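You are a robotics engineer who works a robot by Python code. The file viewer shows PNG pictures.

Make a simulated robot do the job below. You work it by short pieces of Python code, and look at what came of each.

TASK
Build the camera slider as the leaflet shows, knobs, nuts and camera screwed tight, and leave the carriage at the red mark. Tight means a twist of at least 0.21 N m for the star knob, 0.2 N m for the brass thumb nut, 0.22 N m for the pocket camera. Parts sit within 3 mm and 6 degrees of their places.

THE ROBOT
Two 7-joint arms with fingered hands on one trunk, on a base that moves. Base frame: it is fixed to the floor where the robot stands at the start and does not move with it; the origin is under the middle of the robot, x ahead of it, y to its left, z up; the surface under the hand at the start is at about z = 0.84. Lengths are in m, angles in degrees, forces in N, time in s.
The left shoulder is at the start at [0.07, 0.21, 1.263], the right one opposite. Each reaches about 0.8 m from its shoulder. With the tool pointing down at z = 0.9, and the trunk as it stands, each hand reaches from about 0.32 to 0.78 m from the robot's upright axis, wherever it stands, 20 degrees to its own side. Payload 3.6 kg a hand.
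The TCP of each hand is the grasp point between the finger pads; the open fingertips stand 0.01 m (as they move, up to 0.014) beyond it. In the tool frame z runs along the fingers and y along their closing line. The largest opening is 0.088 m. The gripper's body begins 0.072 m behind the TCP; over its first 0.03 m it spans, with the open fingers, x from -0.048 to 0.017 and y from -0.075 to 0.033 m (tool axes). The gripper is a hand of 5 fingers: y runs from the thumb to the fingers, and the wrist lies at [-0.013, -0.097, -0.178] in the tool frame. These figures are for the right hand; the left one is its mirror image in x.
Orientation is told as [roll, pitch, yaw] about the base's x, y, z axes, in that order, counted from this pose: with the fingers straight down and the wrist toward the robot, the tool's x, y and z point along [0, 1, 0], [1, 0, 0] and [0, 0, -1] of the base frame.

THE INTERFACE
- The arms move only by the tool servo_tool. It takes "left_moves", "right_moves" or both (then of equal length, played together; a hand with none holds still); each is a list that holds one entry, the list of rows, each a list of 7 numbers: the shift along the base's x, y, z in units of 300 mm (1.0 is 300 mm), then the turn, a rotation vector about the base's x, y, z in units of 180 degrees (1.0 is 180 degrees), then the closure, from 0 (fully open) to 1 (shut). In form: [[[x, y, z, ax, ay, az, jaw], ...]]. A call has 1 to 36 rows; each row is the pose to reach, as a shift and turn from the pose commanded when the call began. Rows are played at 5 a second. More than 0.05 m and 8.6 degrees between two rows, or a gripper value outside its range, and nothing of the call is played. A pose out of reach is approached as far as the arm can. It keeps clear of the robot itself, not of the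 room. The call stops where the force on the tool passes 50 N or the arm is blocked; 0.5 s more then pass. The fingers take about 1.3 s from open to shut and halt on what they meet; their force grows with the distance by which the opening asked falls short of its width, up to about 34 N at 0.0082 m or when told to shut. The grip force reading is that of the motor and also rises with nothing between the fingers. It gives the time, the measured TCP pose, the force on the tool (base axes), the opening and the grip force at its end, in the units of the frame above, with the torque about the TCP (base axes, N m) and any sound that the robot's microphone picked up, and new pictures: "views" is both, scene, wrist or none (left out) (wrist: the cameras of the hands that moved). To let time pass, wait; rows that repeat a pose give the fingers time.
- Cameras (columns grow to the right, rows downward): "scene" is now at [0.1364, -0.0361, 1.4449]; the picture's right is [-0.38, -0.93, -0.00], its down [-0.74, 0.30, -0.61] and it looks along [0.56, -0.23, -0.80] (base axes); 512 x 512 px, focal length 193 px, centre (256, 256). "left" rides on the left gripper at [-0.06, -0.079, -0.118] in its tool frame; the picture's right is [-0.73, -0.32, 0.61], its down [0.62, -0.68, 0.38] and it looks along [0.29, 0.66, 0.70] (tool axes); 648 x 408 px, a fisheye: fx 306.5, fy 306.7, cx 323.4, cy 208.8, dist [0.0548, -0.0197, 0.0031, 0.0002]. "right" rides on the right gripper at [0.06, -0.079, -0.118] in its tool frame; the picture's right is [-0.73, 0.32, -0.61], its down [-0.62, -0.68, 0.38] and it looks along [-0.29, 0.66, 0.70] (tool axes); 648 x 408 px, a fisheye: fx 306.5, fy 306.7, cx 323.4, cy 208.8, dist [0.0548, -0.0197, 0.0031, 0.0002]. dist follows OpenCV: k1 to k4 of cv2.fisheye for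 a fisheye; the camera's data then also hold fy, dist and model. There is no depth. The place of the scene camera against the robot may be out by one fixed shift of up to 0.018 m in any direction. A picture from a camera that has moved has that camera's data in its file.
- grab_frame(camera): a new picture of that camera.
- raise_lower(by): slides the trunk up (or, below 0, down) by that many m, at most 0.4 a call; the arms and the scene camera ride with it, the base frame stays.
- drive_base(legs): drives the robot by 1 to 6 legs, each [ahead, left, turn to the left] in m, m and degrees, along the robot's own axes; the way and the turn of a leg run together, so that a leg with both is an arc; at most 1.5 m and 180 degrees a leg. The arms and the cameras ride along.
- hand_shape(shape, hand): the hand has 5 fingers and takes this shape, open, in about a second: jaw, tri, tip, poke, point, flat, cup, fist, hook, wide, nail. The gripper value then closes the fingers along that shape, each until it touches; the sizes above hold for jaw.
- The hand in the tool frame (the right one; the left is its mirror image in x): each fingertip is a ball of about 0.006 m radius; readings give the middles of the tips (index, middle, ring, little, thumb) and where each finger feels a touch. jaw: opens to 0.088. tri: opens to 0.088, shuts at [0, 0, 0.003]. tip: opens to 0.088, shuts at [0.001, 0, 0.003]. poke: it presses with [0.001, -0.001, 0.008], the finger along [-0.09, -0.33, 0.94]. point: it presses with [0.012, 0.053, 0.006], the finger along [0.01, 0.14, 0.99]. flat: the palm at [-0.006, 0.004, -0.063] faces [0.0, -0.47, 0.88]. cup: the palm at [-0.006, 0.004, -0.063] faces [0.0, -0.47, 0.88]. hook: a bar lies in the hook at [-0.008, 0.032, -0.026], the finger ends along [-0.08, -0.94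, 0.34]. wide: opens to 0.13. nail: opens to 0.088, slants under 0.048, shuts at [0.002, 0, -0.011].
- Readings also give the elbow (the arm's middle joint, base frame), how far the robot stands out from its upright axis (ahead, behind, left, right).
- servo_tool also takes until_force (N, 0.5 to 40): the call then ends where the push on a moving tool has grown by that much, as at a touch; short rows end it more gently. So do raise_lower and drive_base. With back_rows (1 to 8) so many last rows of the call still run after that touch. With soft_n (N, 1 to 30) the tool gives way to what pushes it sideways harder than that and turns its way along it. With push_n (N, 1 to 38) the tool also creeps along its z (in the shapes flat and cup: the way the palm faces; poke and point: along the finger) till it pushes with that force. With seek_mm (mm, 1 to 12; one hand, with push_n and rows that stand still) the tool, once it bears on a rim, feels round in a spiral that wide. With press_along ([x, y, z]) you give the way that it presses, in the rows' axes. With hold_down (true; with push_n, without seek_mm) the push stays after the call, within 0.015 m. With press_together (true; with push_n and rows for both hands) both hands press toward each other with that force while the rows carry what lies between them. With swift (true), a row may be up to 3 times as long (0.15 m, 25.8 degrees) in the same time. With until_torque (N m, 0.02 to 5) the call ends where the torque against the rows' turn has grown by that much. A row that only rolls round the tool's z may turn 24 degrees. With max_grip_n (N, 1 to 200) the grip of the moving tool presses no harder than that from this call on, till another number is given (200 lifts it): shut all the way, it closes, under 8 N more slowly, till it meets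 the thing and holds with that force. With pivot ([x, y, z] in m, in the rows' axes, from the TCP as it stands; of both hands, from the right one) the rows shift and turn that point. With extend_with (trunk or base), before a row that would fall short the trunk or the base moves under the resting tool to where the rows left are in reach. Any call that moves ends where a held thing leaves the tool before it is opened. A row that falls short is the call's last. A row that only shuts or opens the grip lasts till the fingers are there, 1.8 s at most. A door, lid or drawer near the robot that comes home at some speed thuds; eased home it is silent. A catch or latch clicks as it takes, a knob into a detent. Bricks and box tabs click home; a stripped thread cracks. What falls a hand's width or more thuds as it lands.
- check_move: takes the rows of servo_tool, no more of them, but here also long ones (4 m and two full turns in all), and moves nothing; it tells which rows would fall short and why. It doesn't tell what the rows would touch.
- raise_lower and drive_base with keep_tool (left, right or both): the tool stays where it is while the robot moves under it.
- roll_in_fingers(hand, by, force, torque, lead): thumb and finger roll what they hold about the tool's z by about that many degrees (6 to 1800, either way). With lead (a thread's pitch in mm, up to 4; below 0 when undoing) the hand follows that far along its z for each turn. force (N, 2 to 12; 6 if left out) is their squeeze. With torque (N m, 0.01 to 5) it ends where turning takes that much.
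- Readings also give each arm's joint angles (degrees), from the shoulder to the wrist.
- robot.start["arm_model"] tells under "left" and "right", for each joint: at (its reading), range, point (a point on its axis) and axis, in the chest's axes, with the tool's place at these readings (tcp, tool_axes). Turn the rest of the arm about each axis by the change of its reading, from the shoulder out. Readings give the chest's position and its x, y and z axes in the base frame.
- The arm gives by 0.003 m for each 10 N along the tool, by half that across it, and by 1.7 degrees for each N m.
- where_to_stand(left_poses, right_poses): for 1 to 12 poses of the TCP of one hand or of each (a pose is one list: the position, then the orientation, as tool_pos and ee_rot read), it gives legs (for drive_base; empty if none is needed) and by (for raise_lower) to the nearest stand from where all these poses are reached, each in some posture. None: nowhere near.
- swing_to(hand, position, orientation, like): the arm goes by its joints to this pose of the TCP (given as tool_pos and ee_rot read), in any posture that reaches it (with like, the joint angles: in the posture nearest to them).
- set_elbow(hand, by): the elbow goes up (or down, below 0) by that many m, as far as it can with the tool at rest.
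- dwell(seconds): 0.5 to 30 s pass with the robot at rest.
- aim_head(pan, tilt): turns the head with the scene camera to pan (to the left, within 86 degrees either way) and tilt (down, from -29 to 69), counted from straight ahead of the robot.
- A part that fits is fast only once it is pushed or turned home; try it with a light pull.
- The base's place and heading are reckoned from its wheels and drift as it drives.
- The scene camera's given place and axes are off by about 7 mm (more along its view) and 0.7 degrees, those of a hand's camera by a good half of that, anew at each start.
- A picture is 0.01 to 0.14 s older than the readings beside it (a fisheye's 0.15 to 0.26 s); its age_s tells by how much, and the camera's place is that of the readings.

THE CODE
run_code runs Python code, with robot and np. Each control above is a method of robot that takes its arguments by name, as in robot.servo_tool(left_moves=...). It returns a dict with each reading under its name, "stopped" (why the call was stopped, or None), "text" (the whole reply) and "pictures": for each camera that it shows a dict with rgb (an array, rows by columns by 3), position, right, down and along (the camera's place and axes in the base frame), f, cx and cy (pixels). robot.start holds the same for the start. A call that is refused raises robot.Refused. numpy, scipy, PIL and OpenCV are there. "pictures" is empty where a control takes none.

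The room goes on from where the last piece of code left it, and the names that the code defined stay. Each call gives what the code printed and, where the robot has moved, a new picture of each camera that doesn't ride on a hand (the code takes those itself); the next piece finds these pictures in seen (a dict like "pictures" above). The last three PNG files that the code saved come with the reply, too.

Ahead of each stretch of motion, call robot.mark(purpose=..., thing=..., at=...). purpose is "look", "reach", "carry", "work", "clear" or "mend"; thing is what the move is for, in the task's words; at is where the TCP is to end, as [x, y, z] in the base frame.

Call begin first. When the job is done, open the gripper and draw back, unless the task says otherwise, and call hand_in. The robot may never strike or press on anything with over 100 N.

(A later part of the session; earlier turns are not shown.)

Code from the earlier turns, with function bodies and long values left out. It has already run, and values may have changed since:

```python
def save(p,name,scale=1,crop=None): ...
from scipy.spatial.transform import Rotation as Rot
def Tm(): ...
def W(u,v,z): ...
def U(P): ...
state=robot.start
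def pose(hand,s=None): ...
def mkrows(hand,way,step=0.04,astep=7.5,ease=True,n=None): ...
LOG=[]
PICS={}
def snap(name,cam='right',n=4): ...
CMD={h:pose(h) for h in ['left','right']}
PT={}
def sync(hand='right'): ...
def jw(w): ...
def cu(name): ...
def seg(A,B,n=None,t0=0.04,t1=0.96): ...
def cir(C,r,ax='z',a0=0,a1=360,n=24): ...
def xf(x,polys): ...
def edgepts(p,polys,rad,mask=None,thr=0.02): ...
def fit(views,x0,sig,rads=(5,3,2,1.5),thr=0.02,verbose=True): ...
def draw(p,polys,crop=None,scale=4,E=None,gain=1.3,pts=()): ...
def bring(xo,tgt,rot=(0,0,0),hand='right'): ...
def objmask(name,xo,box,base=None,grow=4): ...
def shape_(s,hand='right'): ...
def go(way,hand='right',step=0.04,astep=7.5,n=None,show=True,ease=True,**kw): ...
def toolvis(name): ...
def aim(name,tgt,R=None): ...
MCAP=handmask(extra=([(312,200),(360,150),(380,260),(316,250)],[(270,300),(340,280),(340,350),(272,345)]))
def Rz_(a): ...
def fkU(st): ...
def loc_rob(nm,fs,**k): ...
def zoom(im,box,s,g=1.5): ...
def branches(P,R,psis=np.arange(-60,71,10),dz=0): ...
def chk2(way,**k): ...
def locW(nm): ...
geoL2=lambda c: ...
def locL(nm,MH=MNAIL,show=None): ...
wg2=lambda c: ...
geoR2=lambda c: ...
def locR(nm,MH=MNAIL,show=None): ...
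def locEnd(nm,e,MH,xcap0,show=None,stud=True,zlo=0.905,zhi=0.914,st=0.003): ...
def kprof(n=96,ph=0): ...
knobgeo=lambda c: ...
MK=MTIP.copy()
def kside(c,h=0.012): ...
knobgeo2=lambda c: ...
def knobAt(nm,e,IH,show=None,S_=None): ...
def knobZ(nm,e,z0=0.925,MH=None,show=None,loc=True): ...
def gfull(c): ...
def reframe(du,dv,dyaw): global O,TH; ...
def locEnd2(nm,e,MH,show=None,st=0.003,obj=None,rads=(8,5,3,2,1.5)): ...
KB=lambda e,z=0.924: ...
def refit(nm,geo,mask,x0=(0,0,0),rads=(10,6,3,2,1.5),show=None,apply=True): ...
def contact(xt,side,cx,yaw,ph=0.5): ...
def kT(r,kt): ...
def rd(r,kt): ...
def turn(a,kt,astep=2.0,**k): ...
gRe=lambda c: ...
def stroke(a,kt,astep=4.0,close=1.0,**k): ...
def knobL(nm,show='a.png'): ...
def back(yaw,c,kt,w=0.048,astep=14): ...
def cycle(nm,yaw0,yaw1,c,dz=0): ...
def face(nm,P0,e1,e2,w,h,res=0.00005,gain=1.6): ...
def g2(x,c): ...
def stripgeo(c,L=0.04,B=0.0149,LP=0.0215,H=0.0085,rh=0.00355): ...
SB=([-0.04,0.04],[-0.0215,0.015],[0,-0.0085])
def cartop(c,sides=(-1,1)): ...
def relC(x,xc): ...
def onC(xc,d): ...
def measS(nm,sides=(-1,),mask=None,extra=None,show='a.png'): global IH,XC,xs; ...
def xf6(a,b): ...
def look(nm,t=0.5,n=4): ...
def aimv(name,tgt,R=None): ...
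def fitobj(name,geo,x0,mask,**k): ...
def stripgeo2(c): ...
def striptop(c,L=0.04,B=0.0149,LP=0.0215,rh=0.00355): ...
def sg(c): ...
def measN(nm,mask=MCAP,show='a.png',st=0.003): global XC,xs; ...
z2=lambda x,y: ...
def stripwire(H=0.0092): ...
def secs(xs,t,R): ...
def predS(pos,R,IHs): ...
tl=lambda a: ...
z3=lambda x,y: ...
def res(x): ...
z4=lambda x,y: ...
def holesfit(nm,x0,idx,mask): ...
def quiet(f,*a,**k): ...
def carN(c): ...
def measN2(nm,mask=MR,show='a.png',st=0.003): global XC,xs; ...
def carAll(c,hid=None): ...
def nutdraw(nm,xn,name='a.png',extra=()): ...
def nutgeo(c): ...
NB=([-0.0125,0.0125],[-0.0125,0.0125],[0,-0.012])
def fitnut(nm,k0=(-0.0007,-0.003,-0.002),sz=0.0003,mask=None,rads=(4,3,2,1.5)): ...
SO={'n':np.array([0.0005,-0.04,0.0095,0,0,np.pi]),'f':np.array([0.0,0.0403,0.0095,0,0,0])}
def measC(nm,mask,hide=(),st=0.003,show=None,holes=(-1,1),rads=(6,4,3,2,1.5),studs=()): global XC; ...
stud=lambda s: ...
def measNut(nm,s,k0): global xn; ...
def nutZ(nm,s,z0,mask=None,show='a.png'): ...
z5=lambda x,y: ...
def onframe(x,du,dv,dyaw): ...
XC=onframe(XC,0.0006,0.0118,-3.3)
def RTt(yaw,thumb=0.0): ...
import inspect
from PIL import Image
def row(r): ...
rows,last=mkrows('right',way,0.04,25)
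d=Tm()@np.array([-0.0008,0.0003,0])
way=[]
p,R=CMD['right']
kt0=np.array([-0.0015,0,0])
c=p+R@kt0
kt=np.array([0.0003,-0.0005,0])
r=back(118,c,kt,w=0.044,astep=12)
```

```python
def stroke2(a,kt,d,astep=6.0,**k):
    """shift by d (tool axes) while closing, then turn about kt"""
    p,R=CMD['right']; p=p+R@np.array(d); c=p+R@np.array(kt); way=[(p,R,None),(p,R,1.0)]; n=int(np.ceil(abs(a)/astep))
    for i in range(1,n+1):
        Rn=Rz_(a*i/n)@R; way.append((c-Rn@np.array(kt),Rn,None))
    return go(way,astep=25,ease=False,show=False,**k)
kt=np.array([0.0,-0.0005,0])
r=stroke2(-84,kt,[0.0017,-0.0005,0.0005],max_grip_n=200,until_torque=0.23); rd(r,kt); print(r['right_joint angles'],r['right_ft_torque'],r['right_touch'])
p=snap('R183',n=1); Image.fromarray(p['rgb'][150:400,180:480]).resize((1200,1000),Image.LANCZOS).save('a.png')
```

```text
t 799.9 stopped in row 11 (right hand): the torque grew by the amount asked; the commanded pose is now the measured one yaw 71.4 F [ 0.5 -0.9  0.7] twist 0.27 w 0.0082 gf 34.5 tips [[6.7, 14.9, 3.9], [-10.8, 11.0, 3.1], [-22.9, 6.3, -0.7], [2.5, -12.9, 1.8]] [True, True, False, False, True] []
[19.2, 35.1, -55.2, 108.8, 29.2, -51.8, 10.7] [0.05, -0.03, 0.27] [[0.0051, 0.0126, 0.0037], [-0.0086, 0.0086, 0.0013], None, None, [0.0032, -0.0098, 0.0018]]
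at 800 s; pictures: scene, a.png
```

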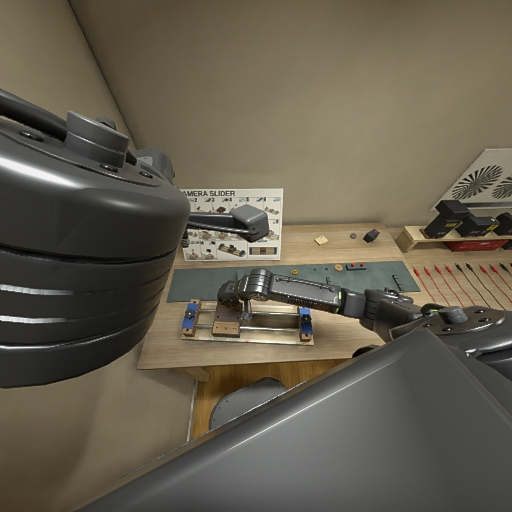

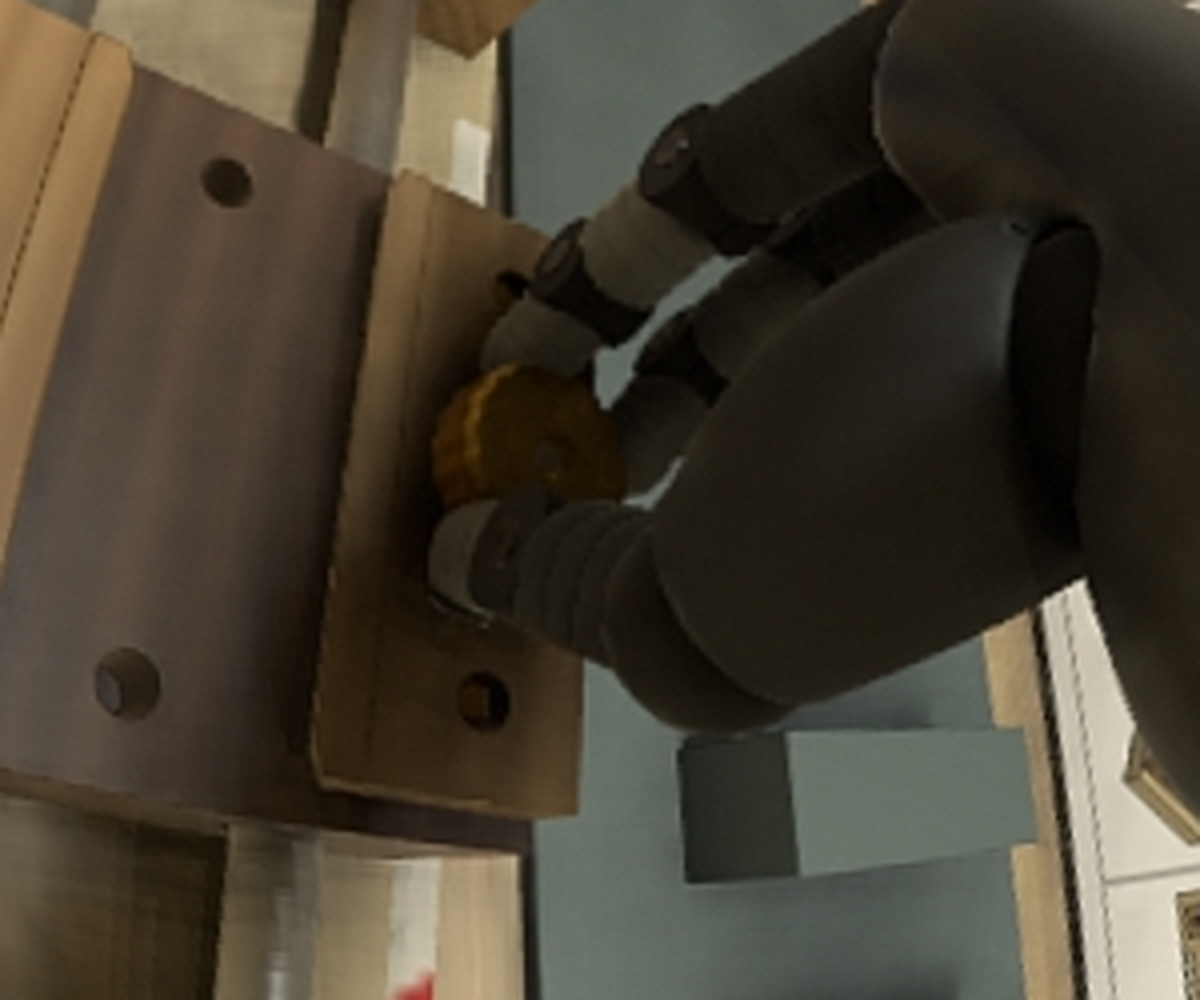

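```python
sync()
p,R=CMD['right']
robot.mark(purpose='clear',thing='brass thumb nut',at=[float(x) for x in p+[0,0,0.035]])
r=go([(p,R,jw(0.045)),(p+[0,0,0.006],R,None,0.01),(p+[0,0,0.035],R,jw(0.06))],max_grip_n=200)
for r_ in LOG:
    if 660<r_['t']<705: print(row(r_), U(pose('right',r_)[0]), np.round(r_['right_joint angles']))
print({k:U(v) for k,v in PT.items()})
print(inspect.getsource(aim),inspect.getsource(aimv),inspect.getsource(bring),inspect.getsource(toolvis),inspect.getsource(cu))
```

```text
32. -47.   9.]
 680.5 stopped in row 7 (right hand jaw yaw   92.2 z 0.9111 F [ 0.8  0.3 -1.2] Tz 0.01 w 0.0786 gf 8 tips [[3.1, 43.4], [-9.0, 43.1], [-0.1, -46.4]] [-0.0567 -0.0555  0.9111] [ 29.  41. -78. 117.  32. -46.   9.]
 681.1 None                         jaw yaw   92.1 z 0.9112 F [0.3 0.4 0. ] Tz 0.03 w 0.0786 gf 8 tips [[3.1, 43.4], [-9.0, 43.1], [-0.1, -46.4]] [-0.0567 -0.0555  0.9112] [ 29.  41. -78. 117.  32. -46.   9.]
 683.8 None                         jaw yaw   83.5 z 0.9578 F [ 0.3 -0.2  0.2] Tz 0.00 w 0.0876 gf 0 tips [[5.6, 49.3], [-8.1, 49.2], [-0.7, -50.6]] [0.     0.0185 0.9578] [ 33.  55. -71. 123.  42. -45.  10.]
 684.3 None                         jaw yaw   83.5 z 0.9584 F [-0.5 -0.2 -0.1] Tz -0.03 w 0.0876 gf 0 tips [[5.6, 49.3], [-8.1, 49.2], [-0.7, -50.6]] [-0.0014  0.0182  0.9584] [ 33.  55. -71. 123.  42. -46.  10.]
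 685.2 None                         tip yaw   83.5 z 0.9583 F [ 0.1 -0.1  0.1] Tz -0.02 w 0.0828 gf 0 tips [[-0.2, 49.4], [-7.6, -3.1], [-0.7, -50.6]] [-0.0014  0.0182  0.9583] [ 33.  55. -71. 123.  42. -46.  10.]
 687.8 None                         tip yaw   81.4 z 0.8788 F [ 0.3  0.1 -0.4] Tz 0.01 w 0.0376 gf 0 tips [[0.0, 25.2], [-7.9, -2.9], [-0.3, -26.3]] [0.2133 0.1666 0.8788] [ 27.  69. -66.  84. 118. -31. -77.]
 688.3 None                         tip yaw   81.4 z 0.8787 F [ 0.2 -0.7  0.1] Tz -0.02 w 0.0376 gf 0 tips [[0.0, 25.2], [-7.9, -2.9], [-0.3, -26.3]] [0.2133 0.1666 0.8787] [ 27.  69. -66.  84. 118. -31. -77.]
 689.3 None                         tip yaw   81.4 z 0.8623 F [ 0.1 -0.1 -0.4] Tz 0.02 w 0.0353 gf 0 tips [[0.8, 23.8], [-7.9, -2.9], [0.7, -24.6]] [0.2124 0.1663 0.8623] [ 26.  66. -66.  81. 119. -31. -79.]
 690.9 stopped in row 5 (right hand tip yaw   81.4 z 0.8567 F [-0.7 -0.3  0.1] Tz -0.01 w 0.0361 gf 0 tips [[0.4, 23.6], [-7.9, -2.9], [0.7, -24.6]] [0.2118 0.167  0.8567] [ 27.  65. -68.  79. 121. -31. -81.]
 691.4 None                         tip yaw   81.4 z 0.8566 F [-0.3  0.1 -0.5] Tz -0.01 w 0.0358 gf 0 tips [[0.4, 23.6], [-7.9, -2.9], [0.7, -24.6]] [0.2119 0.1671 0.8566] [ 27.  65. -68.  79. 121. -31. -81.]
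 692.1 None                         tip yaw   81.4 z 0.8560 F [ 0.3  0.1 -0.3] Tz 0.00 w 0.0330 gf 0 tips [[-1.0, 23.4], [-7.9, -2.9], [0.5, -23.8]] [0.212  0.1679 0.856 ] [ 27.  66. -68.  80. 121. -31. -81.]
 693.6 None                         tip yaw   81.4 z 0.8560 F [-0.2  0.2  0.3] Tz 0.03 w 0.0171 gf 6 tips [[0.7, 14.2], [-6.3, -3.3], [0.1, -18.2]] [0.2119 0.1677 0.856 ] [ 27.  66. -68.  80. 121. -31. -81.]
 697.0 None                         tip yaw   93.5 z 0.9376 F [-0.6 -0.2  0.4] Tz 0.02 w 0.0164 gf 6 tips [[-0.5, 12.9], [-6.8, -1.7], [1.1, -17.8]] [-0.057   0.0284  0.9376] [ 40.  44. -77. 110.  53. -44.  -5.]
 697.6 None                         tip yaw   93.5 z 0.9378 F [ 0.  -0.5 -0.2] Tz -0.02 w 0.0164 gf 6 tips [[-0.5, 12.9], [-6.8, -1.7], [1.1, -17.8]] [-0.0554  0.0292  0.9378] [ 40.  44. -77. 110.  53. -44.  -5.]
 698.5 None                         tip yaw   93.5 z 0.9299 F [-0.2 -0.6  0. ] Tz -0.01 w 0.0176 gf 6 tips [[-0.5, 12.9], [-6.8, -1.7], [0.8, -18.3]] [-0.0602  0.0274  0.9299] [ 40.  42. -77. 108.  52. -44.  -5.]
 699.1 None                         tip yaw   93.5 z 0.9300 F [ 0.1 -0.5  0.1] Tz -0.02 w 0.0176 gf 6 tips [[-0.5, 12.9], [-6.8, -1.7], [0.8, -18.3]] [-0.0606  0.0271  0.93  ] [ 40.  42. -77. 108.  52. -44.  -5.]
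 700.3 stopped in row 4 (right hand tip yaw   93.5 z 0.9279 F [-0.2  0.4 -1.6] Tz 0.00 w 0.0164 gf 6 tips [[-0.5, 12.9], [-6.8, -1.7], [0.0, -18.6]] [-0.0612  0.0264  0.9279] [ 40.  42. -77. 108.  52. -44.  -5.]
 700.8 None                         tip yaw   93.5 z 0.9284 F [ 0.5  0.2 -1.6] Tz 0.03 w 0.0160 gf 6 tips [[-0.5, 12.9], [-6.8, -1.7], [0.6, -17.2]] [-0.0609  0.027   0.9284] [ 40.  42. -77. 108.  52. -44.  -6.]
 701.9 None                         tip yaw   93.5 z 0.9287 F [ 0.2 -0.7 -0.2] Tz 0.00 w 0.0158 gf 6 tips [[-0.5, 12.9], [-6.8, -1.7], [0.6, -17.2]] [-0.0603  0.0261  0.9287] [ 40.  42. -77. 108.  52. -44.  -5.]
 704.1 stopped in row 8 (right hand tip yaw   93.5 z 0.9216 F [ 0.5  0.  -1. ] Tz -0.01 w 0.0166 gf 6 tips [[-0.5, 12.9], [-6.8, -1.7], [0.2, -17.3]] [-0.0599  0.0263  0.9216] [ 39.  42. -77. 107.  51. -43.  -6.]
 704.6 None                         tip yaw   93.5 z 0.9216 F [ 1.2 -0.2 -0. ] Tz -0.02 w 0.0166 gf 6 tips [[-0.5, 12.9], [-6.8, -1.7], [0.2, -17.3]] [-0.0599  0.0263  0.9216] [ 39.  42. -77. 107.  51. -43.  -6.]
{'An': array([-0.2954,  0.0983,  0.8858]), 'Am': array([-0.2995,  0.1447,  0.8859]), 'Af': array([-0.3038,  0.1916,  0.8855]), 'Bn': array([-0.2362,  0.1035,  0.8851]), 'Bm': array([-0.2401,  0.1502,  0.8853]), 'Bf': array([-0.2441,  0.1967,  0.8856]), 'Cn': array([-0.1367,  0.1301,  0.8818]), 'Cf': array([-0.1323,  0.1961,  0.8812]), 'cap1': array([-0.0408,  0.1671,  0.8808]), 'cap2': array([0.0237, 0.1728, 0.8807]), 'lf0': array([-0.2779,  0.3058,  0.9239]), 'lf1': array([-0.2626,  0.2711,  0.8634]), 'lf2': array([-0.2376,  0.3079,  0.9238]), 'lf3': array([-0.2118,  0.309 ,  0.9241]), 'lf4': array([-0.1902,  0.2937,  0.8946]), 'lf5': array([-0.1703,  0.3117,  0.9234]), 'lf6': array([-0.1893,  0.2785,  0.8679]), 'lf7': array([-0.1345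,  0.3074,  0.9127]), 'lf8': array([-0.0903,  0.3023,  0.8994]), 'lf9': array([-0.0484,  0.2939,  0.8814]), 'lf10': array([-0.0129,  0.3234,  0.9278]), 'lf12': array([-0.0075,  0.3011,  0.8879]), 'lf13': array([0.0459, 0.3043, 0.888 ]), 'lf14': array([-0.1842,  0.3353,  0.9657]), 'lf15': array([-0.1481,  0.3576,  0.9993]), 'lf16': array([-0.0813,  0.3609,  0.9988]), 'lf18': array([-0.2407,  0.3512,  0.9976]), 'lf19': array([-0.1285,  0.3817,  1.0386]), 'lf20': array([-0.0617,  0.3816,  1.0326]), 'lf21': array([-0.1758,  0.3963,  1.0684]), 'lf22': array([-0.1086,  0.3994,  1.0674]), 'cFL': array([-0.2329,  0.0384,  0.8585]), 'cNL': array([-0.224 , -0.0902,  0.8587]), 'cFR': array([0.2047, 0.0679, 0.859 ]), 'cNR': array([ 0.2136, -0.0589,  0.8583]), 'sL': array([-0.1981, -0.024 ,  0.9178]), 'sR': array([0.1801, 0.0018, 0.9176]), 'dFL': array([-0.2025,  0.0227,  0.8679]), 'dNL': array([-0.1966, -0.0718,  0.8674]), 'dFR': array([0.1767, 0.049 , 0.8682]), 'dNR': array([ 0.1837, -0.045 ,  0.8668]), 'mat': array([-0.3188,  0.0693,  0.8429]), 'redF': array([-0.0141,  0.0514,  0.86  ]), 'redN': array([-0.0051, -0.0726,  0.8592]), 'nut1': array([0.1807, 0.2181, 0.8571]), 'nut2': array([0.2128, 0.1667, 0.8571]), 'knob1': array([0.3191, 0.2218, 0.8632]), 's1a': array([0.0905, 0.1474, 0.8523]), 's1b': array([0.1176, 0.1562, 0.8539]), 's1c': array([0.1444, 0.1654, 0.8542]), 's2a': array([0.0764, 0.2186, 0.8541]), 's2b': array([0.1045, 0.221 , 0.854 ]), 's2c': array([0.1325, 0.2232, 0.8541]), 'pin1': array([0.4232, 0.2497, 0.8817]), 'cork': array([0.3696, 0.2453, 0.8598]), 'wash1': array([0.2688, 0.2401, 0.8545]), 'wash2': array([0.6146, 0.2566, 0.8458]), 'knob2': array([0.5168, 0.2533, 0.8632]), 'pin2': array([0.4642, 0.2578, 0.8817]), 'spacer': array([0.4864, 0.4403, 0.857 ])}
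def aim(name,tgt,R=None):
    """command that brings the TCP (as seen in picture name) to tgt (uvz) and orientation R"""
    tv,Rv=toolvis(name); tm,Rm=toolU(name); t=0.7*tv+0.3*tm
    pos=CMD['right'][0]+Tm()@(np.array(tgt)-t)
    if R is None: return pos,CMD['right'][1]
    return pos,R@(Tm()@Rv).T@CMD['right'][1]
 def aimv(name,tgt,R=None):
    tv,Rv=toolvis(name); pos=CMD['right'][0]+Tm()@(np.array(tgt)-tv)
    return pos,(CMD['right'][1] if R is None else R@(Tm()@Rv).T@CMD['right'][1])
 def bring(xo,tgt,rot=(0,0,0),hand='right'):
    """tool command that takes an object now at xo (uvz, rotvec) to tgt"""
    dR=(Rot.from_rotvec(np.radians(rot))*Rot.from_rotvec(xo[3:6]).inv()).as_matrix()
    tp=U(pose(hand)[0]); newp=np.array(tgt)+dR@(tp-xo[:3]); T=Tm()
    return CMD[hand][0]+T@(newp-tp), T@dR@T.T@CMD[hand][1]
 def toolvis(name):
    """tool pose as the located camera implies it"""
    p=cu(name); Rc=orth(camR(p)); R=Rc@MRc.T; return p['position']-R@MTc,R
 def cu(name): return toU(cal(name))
at 803 s; pictures: scene
```

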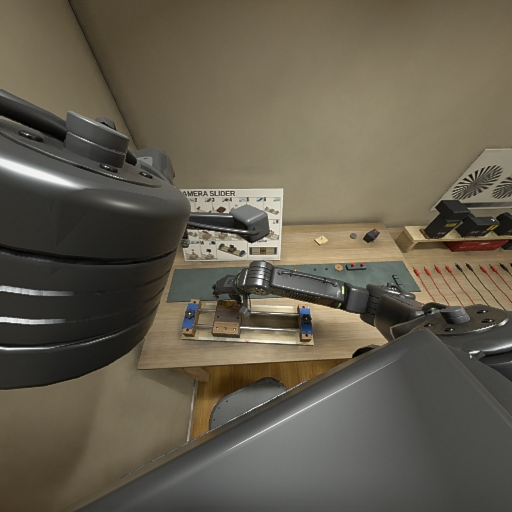

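```python
n1=U(PT['nut1']); Rg=RTt(81,1.5); kg=np.array([-0.0005,-0.002,0])
hov=W(n1[0],n1[1],0.879)-Rg@kg
robot.mark(purpose='reach',thing='brass thumb nut',at=[float(x) for x in W(n1[0],n1[1],0.856)])
shape_('tip')
way=[(W(0.06,0.12,0.95),RTt(77,1.5),0.3),(hov+Tm()@[-0.02,-0.015,0.035],Rg,jw(0.042)),(hov,Rg,jw(0.038),0.025)]
chk2(way)
r=go(way,step=0.045)
look('R184'); t,R=toolvis('R184'); k0=R.T@(n1-t); print(k0)
xn=fitnut('R184',k0,sz=0.002,rads=(7,5,3,2,1.5)); nutdraw('R184',xn,'a.png',[])
```

```text
t 803.6 stopped: None
  right uvz [-0.0684  0.0435  0.9526] rot [ 0.5 -1.7 71. ] F(uvz) [ 0.7 -0.9  0.2] T [ 0.02  0.03 -0.03] w 0.0836 gf 0.1 q [20.9, 36.3, -53.7, 114.4, 30.6, -57.5, 12.7]
[[0.0008, 0.0491, 0.0023], [-0.0083, -0.0036, -0.0347], [-0.0211, -0.0063, -0.0427], [-0.0305, -0.0065, -0.0466], [-0.0002, -0.0496, 0.0006]]
10 every row is in reach
t 806.2 stopped: None
  right uvz [0.18   0.2184 0.8789] rot [-0.4 -1.8 80.7] F(uvz) [0.  0.  0.2] T [ 0.01 -0.    0.01] w 0.0382 gf 0.0 q [22.6, 55.3, -45.3, 71.2, 104.4, -44.7, -73.6]
   right joints allow a turn about the tool's z of : [20.0, -50.0]
  err mm [ 1.3  0.5 -0.2] deg [ 0.44  0.23 -0.32] chest z 1.3605 elbow [ 0.3976 -0.0231  1.191 ]
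[-0.0009 -0.002   0.0226]
fit n 57 med|e| 0.25 inl 0.91
 obj mm [180.34 217.57 858.03] deg [-1.53 -0.06  0.  ] sd [0.37 0.36 0.76] [1.12 1.25 0.06]
 nut in tool [-0.36 -1.66 21.74]
at 807 s; pictures: scene, a.png
```

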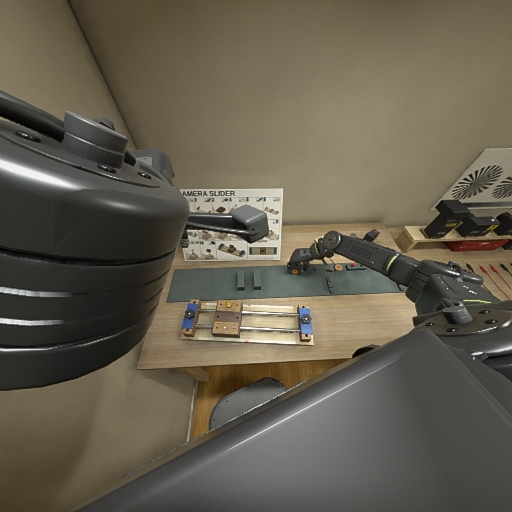

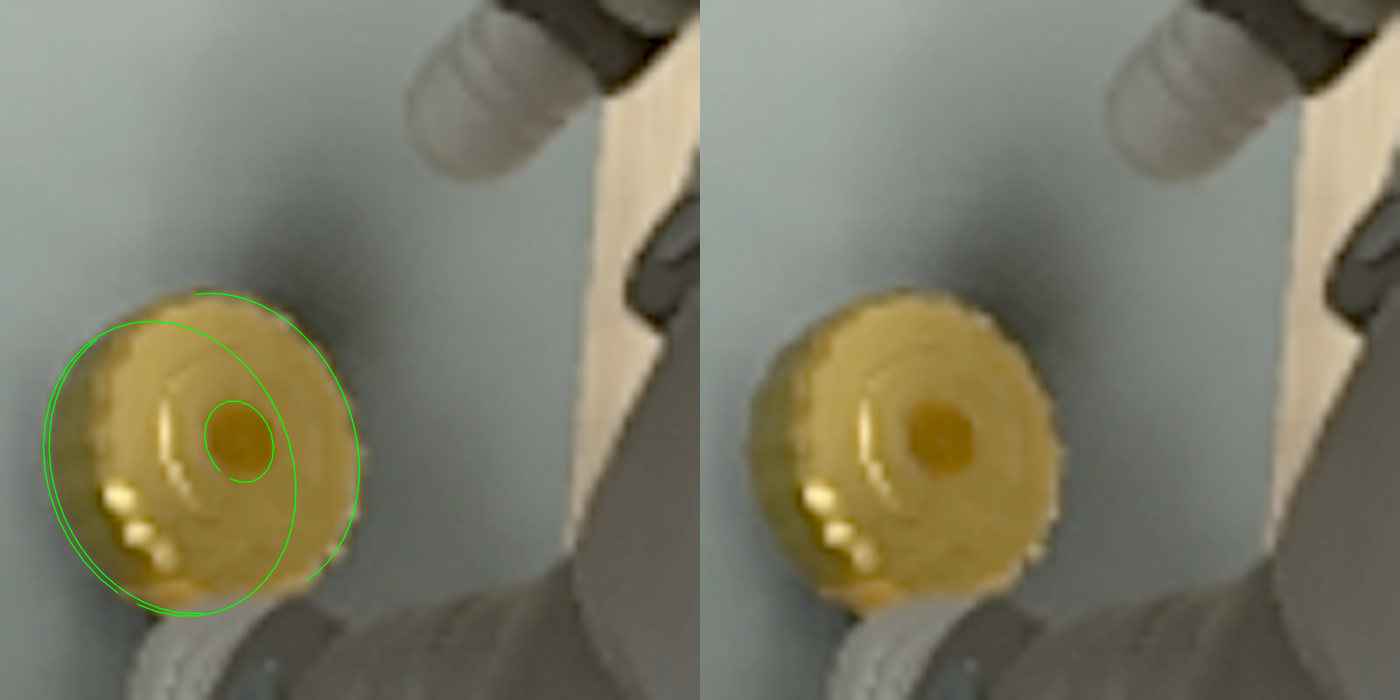

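```python
t,R=toolvis('R184'); tgt=xn[:3]-R@np.array([-0.0006,-0.0026,-0.0013])
pc,Rc=aimv('R184',tgt)
r=go([(pc+[0,0,0.005],Rc,jw(0.035),0.012)],show=False)
r=go([(pc,Rc,None,0.0025)],until_force=2.0)
look('R185'); xn=fitnut('R185',(-0.0006,-0.0026,-0.0013),sz=0.001); nutdraw('R185',xn,'a.png',[]); print(state['right_touch'] if 'right_touch' in state else None)
```

```text
t 808.9 stopped: None
  right uvz [0.1767 0.2181 0.8582] rot [-0.4 -1.8 80.7] F(uvz) [ 0.5  0.8 -0.4] T [-0.    0.01  0.  ] w 0.0372 gf 0.1 q [22.5, 51.6, -45.0, 66.1, 104.5, -44.6, -77.4]
   right joints allow a turn about the tool's z of : [20.0, -50.0]
  err mm [-0.4  0.   2.1] deg [ 0.44  0.23 -0.32] chest z 1.3605 elbow [ 0.3839 -0.0219  1.1763]
fit n 49 med|e| 0.19 inl 0.94
 obj mm [181.47 218.4  858.61] deg [-1.24 -1.25 -0.  ] sd [0.39 0.36 0.61] [0.91 0.97 0.06]
 nut in tool [-1.01 -3.53 -1.3 ]
None
at 809 s; pictures: scene, a.png
```

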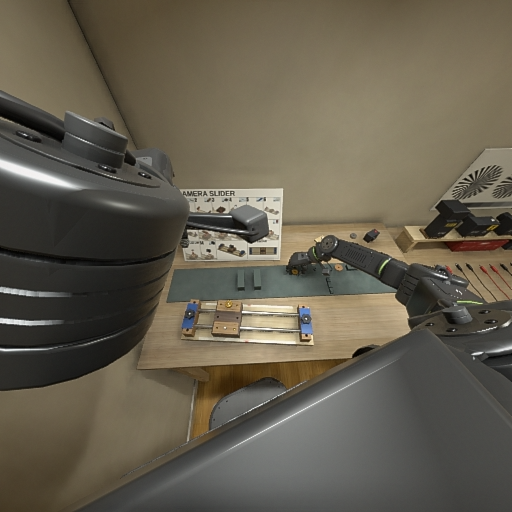

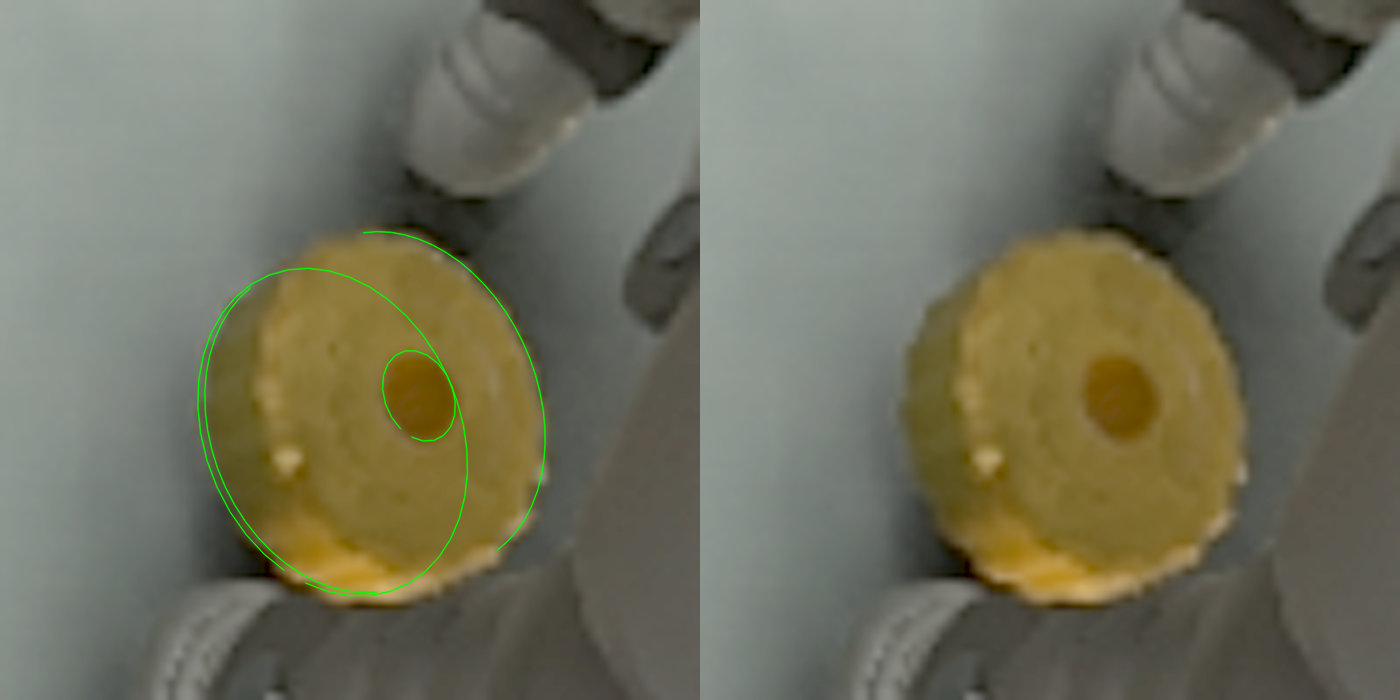

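```python
p,R=CMD['right']
r=go([(p,R,1.0)],max_grip_n=6,show=False); print(r['right_grip_width'],r['right_finger_force'],r['right_touch'])
snap('R186'); xn=fitnut('R186',(-0.001,-0.004,-0.0015),sz=0.0005); t,Rv=toolvis('R186'); kN=Rv.T@(xn[:3]-t); print(np.degrees(xn[3:]))
assert 0.012<r['right_grip_width']<0.021 and abs(kN[0])<0.003
Rn=Rz_(12)@R; tg=onC(XC,[0,-0.04,0.021+0.012+0.006]); pt=W(*tg)-Rn@kN
robot.mark(purpose='carry',thing='brass thumb nut',at=[float(x) for x in pt-[0,0,0.013]])
way=[(p+[0,0,0.012],R,None,0.008),(p+Tm()@[-0.02,-0.015,0.065],Rz_(2)@R,None,0.03),(pt+Tm()@[0.05,0.05,0.022],Rz_(10)@R,None),(pt+Tm()@[0.008,0.008,0.008],Rn,None,0.03),(pt,Rn,None,0.01)]
r=go(way,step=0.045)
look('R187'); measNut('R187',-1,kN)
```

```text
0.018 6.5 [[-0.0003, 0.0105, 0.0037], None, None, None, [0.0003, -0.0129, 0.003]]
fit n 49 med|e| 0.21 inl 0.86
 obj mm [181.07 218.16 858.83] deg [-1.21 -1.    0.  ] sd [0.28 0.25 0.42] [0.92 1.   0.06]
 nut in tool [-0.69 -3.12 -1.54]
[-1.2077 -1.0012  0.    ]
t 814.8 stopped: None
  right uvz [-0.0722 -0.0406  0.9354] rot [-0.3 -1.5 92.7] F(uvz) [0.  0.  0.2] T [ 0.02 -0.01 -0.01] w 0.0176 gf 6.1 q [20.4, 36.3, -62.2, 117.1, 36.5, -54.5, -3.7]
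   right_touch : [[-0.0001, 0.0099, 0.003], None, None, None, [-0.0002, -0.013, 0.0034]]
   right joints allow a turn about the tool's z of : [90.0, -220.0]
  err mm [-1.1 -0.6  1.6] deg [ 0.3   0.01 -0.32] chest z 1.3614 elbow [ 0.3224 -0.0441  1.1203]
fit n 49 med|e| 0.33 inl 0.90
 obj mm [-69.1  -38.86 935.79] deg [-2.35 -2.63  0.  ] sd [0.22 0.15 0.28] [0.98 0.89 0.06]
 nut in tool [-0.92 -3.5  -1.58]
fit n 191 med|e| 0.17 inl 0.90
 car [-68.46   1.38 896.16] [ 0.32 -0.02 -1.28] sd [0.1  0.12 0.28] strips [ 2.32 -1.36  0.43 -0.17]
nut rel [  0.2735 -40.0281  39.8617  -2.6404  -2.6369   1.2902] bottom [  0.8315 -40.5744  27.8872]
at 815 s; pictures: scene, b.png, a.png
```

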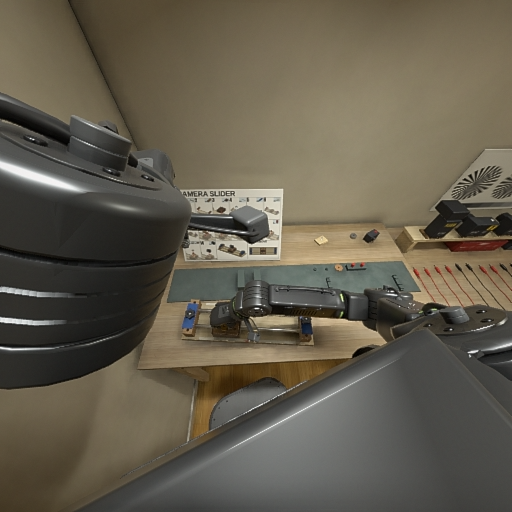

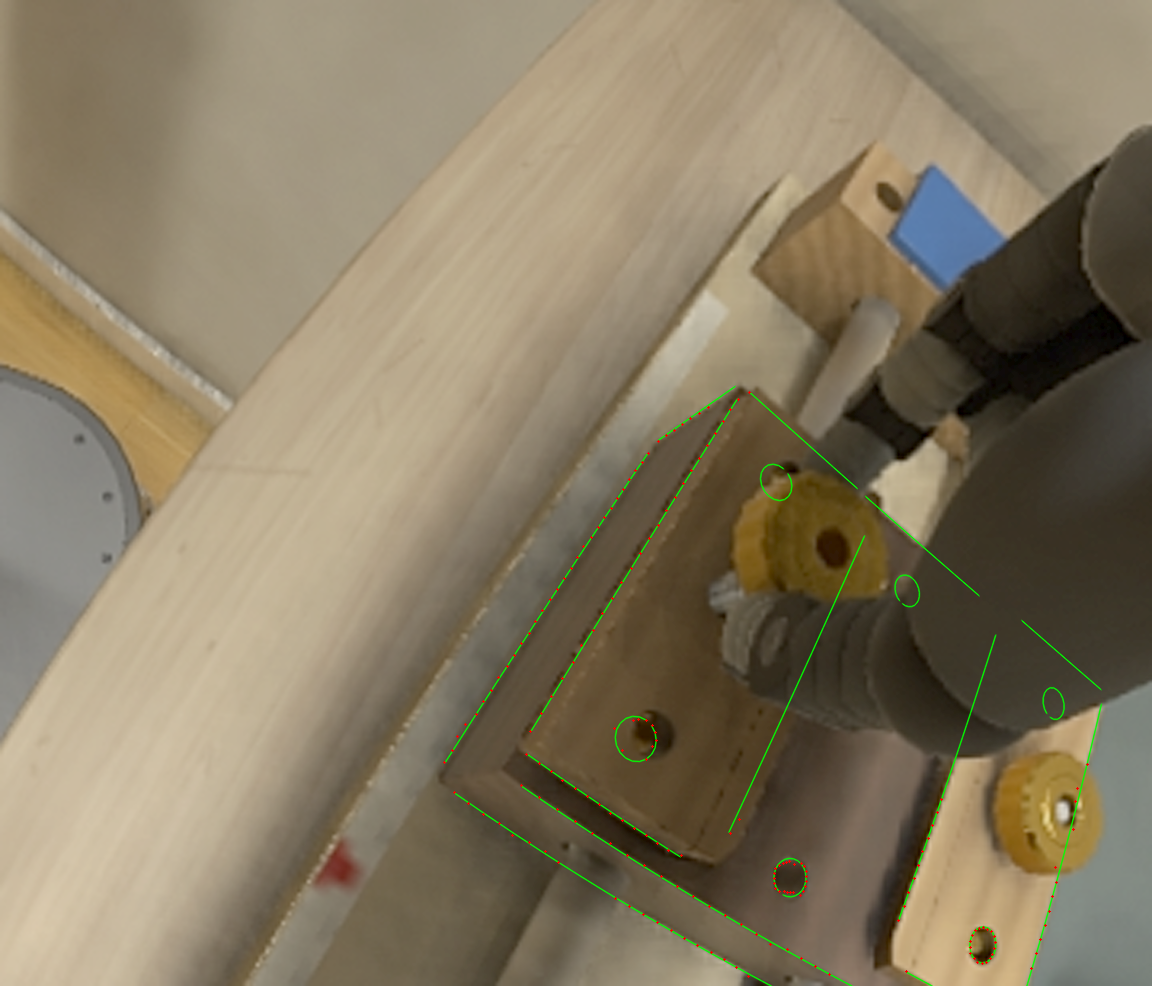

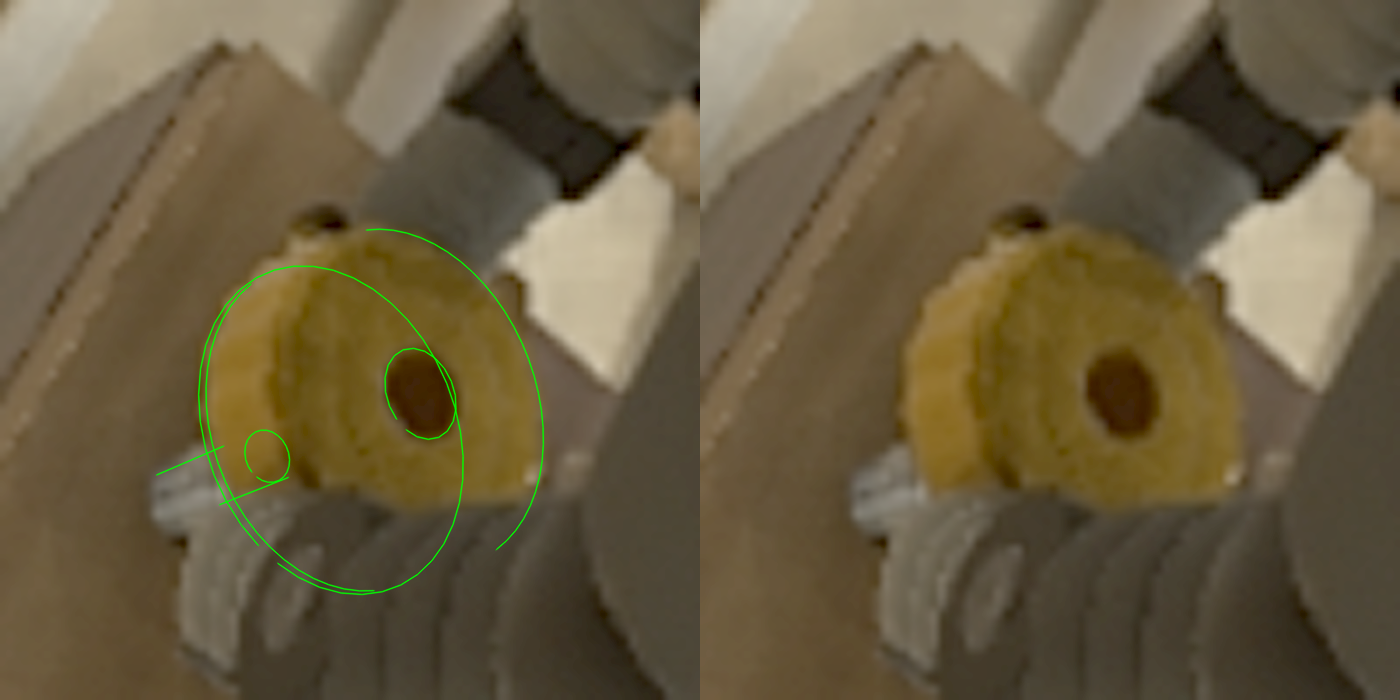

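```python
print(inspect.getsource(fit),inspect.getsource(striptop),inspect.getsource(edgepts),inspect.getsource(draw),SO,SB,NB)
p=PICS['R187']; a=p['rgb'][200:408,180:420].astype(float); a=255*(a/255*1.5).clip(0,1)**0.75
Image.fromarray(a.astype(np.uint8)).resize((1200,1040),Image.BICUBIC).save('a.png')
```

```text
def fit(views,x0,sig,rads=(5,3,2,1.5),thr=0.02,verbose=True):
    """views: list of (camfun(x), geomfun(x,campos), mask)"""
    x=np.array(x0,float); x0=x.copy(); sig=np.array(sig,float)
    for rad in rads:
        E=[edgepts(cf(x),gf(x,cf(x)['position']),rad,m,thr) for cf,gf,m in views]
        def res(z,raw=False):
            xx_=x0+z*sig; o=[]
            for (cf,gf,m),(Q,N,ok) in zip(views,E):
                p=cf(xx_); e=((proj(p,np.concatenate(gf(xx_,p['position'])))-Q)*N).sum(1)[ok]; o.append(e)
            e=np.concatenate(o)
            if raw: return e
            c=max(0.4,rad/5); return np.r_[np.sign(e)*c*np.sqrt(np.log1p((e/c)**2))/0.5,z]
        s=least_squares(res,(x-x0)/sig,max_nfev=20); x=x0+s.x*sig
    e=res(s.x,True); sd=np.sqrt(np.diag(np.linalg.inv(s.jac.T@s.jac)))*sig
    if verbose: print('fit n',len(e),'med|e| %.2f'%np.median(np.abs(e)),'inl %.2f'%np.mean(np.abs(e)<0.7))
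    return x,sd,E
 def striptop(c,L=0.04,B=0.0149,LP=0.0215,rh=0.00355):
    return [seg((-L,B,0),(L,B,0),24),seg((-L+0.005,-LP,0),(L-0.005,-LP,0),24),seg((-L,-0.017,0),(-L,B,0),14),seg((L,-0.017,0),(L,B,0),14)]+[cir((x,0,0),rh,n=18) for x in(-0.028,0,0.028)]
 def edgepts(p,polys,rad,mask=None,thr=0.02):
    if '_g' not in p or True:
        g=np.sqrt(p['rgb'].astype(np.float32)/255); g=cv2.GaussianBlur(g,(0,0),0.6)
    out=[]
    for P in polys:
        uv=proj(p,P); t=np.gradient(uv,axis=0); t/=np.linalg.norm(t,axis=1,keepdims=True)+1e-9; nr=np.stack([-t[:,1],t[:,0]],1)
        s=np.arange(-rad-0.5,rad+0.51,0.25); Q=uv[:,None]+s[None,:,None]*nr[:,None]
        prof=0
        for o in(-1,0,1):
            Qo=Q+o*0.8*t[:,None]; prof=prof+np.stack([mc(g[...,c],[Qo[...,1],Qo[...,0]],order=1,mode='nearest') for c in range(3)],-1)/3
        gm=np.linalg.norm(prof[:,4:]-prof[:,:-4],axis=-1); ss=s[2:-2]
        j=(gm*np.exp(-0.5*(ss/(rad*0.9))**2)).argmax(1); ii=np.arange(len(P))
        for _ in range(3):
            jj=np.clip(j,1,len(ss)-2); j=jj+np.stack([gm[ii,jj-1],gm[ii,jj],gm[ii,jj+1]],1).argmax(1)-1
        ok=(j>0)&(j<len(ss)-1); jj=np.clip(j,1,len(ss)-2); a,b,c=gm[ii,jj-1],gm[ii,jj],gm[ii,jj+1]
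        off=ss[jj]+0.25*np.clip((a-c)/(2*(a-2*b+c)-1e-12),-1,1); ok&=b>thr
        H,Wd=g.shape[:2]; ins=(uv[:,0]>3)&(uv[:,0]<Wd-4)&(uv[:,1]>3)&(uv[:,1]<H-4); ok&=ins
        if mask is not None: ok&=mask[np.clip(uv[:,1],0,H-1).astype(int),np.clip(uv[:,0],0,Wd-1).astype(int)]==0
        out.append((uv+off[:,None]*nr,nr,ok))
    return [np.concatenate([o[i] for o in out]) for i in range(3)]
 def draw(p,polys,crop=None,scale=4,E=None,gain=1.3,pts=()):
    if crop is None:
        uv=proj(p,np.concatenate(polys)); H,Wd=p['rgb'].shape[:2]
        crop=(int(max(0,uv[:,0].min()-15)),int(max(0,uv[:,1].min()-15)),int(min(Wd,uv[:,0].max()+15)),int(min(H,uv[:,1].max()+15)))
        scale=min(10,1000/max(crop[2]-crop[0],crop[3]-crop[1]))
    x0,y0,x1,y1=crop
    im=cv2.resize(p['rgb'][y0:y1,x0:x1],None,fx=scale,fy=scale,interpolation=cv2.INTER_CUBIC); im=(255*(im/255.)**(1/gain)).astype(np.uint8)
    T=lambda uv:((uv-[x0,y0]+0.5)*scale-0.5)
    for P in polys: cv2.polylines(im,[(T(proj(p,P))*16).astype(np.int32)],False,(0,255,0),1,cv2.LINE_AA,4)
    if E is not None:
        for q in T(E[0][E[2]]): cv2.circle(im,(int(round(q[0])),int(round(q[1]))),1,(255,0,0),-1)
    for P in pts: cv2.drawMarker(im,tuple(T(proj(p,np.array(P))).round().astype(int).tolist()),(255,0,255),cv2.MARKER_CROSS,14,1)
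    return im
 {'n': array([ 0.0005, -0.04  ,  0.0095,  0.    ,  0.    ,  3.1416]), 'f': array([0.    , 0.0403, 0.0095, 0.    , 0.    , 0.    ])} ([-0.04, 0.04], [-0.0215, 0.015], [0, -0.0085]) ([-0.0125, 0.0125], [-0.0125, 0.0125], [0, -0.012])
at 815 s; pictures: a.png
```

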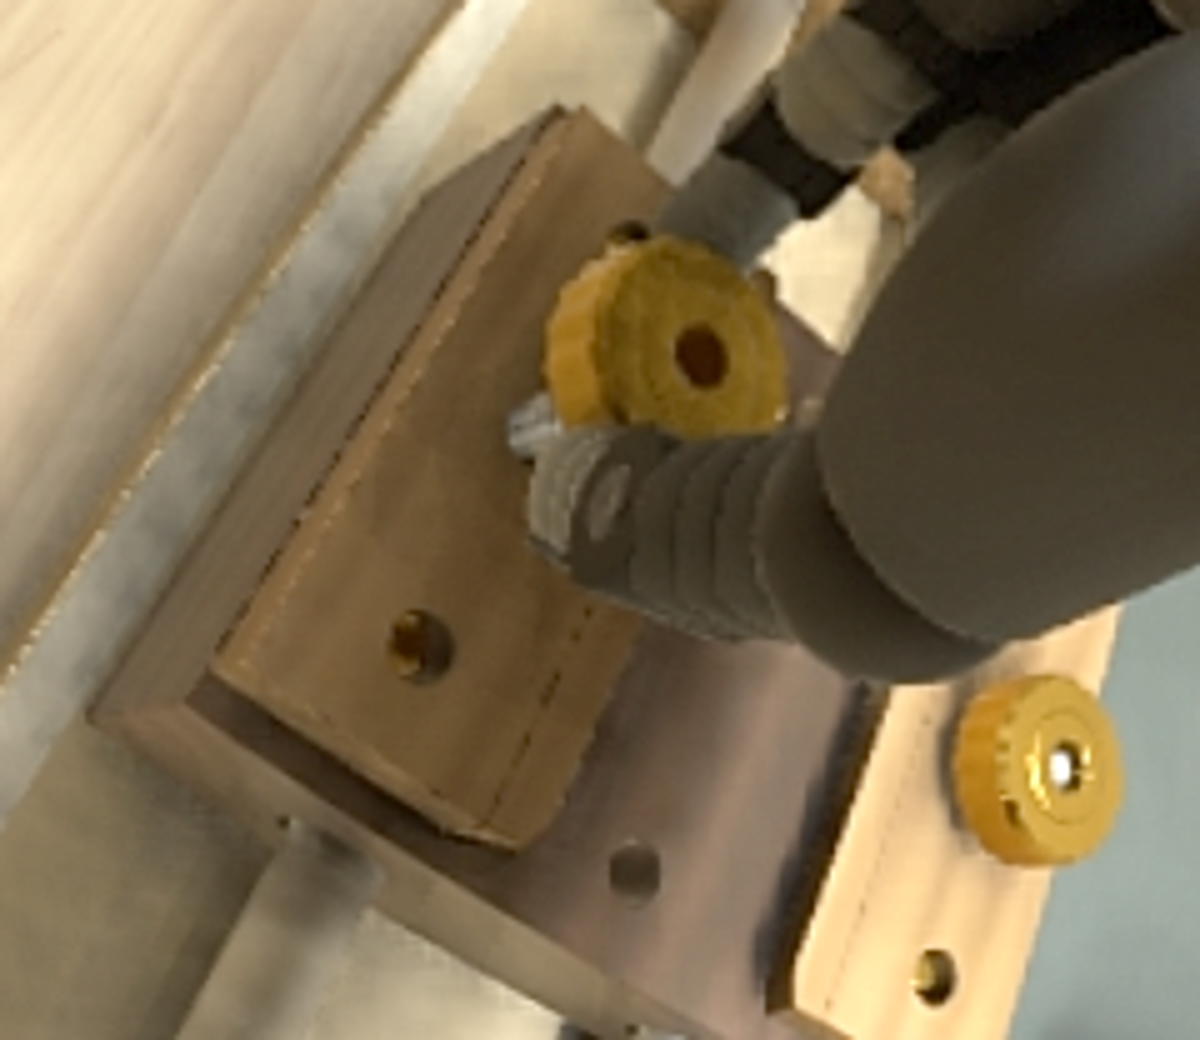

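```python
SO['n']=np.array([0.0006,-0.0396,0.0095,0,0,np.pi]); SO['f']=np.array([0.0004,0.0402,0.0095,0,0,0])
def measC2(nm,mask,hide=(),st=0.003,show=None,holes=(-1,1),rads=(4,3,2,1.5),sedges=(),extra=()):
    global XC
    p=cu(nm); c=p['position']; c0=Rot.from_rotvec(XC[3:]).inv().apply(c-XC[:3]); M=mask
    for xo,box in hide: M=objmask(nm,xo,box,M,2)
    M2=M
    for k in'nf': M2=objmask(nm,xf6(XC,SO[k]),SB,M2,2)
    a=0.045;b=0.055;h=0.0357
    G0=[seg((-a,-0.02,0),(-a,0.02,0),14),seg((a,-b,0),(a,b,0),30)]+[cir((s*0.033,0,0),0.00345,n=24) for s in holes]
    if c0[0]>a+0.015: G0+=[seg((a,-b,-h),(a,b,-h),30)]
    if c0[1]<-b-0.015: G0+=[seg((-a,-b,-h),(a,-b,-h),30),seg((-a,-b,0),(-a,-b,-h),10)]
    if c0[0]<-a-0.015: G0+=[seg((-a,-b,-h),(-a,b,-h),30)]
    st_=striptop(0); G1=[]
    for k in'nf': G1+=xf(SO[k],[st_[4],st_[6]]+[st_[i] for kk,i in sedges if kk==k])
    G1+=list(extra)
    gA=lambda x,c:xf(x,G0); gB=lambda x,c:xf(x,G1)
    x,sd,E=fit([(lambda x:p,gA,M2),(lambda x:p,gB,M)],XC,[st]*3+[0.006,0.006,0.02],rads=rads,thr=0.006); XC=x
    print(' car',(XC[:3]*1000).round(2),np.degrees(XC[3:]).round(2),'sd',(sd[:3]*1000).round(2))
    if show: save(draw(p,gA(x,c)+gB(x,c),E=[np.concatenate(a) for a in zip(*E)],crop=(120,160,440,408),scale=3.6,gain=1.6),show)
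    return XC
measC2('R187',MK,[(xn,NB)],show='b.png',sedges=[('f',0),('f',1)])
print('nut rel',relC(xn,XC),'bottom',relC(xf6(xn,np.r_[0,0,-0.012,0,0,0]),XC)[:3]); nutdraw('R187',xn,'a.png',stud(-1)+xf(XC,[cir((0.0006,-0.0396,0.0095),0.00355)]))
```

```text
fit n 161 med|e| 0.17 inl 0.86
 car [-68.57   1.7  895.8 ] [-0.16 -0.17 -1.32] sd [0.07 0.08 0.16]
nut rel [  0.5202 -40.6723  39.883   -2.1619  -2.4872   1.3179] bottom [  1.046  -41.1188  27.9028]
at 815 s; pictures: b.png, a.png
```

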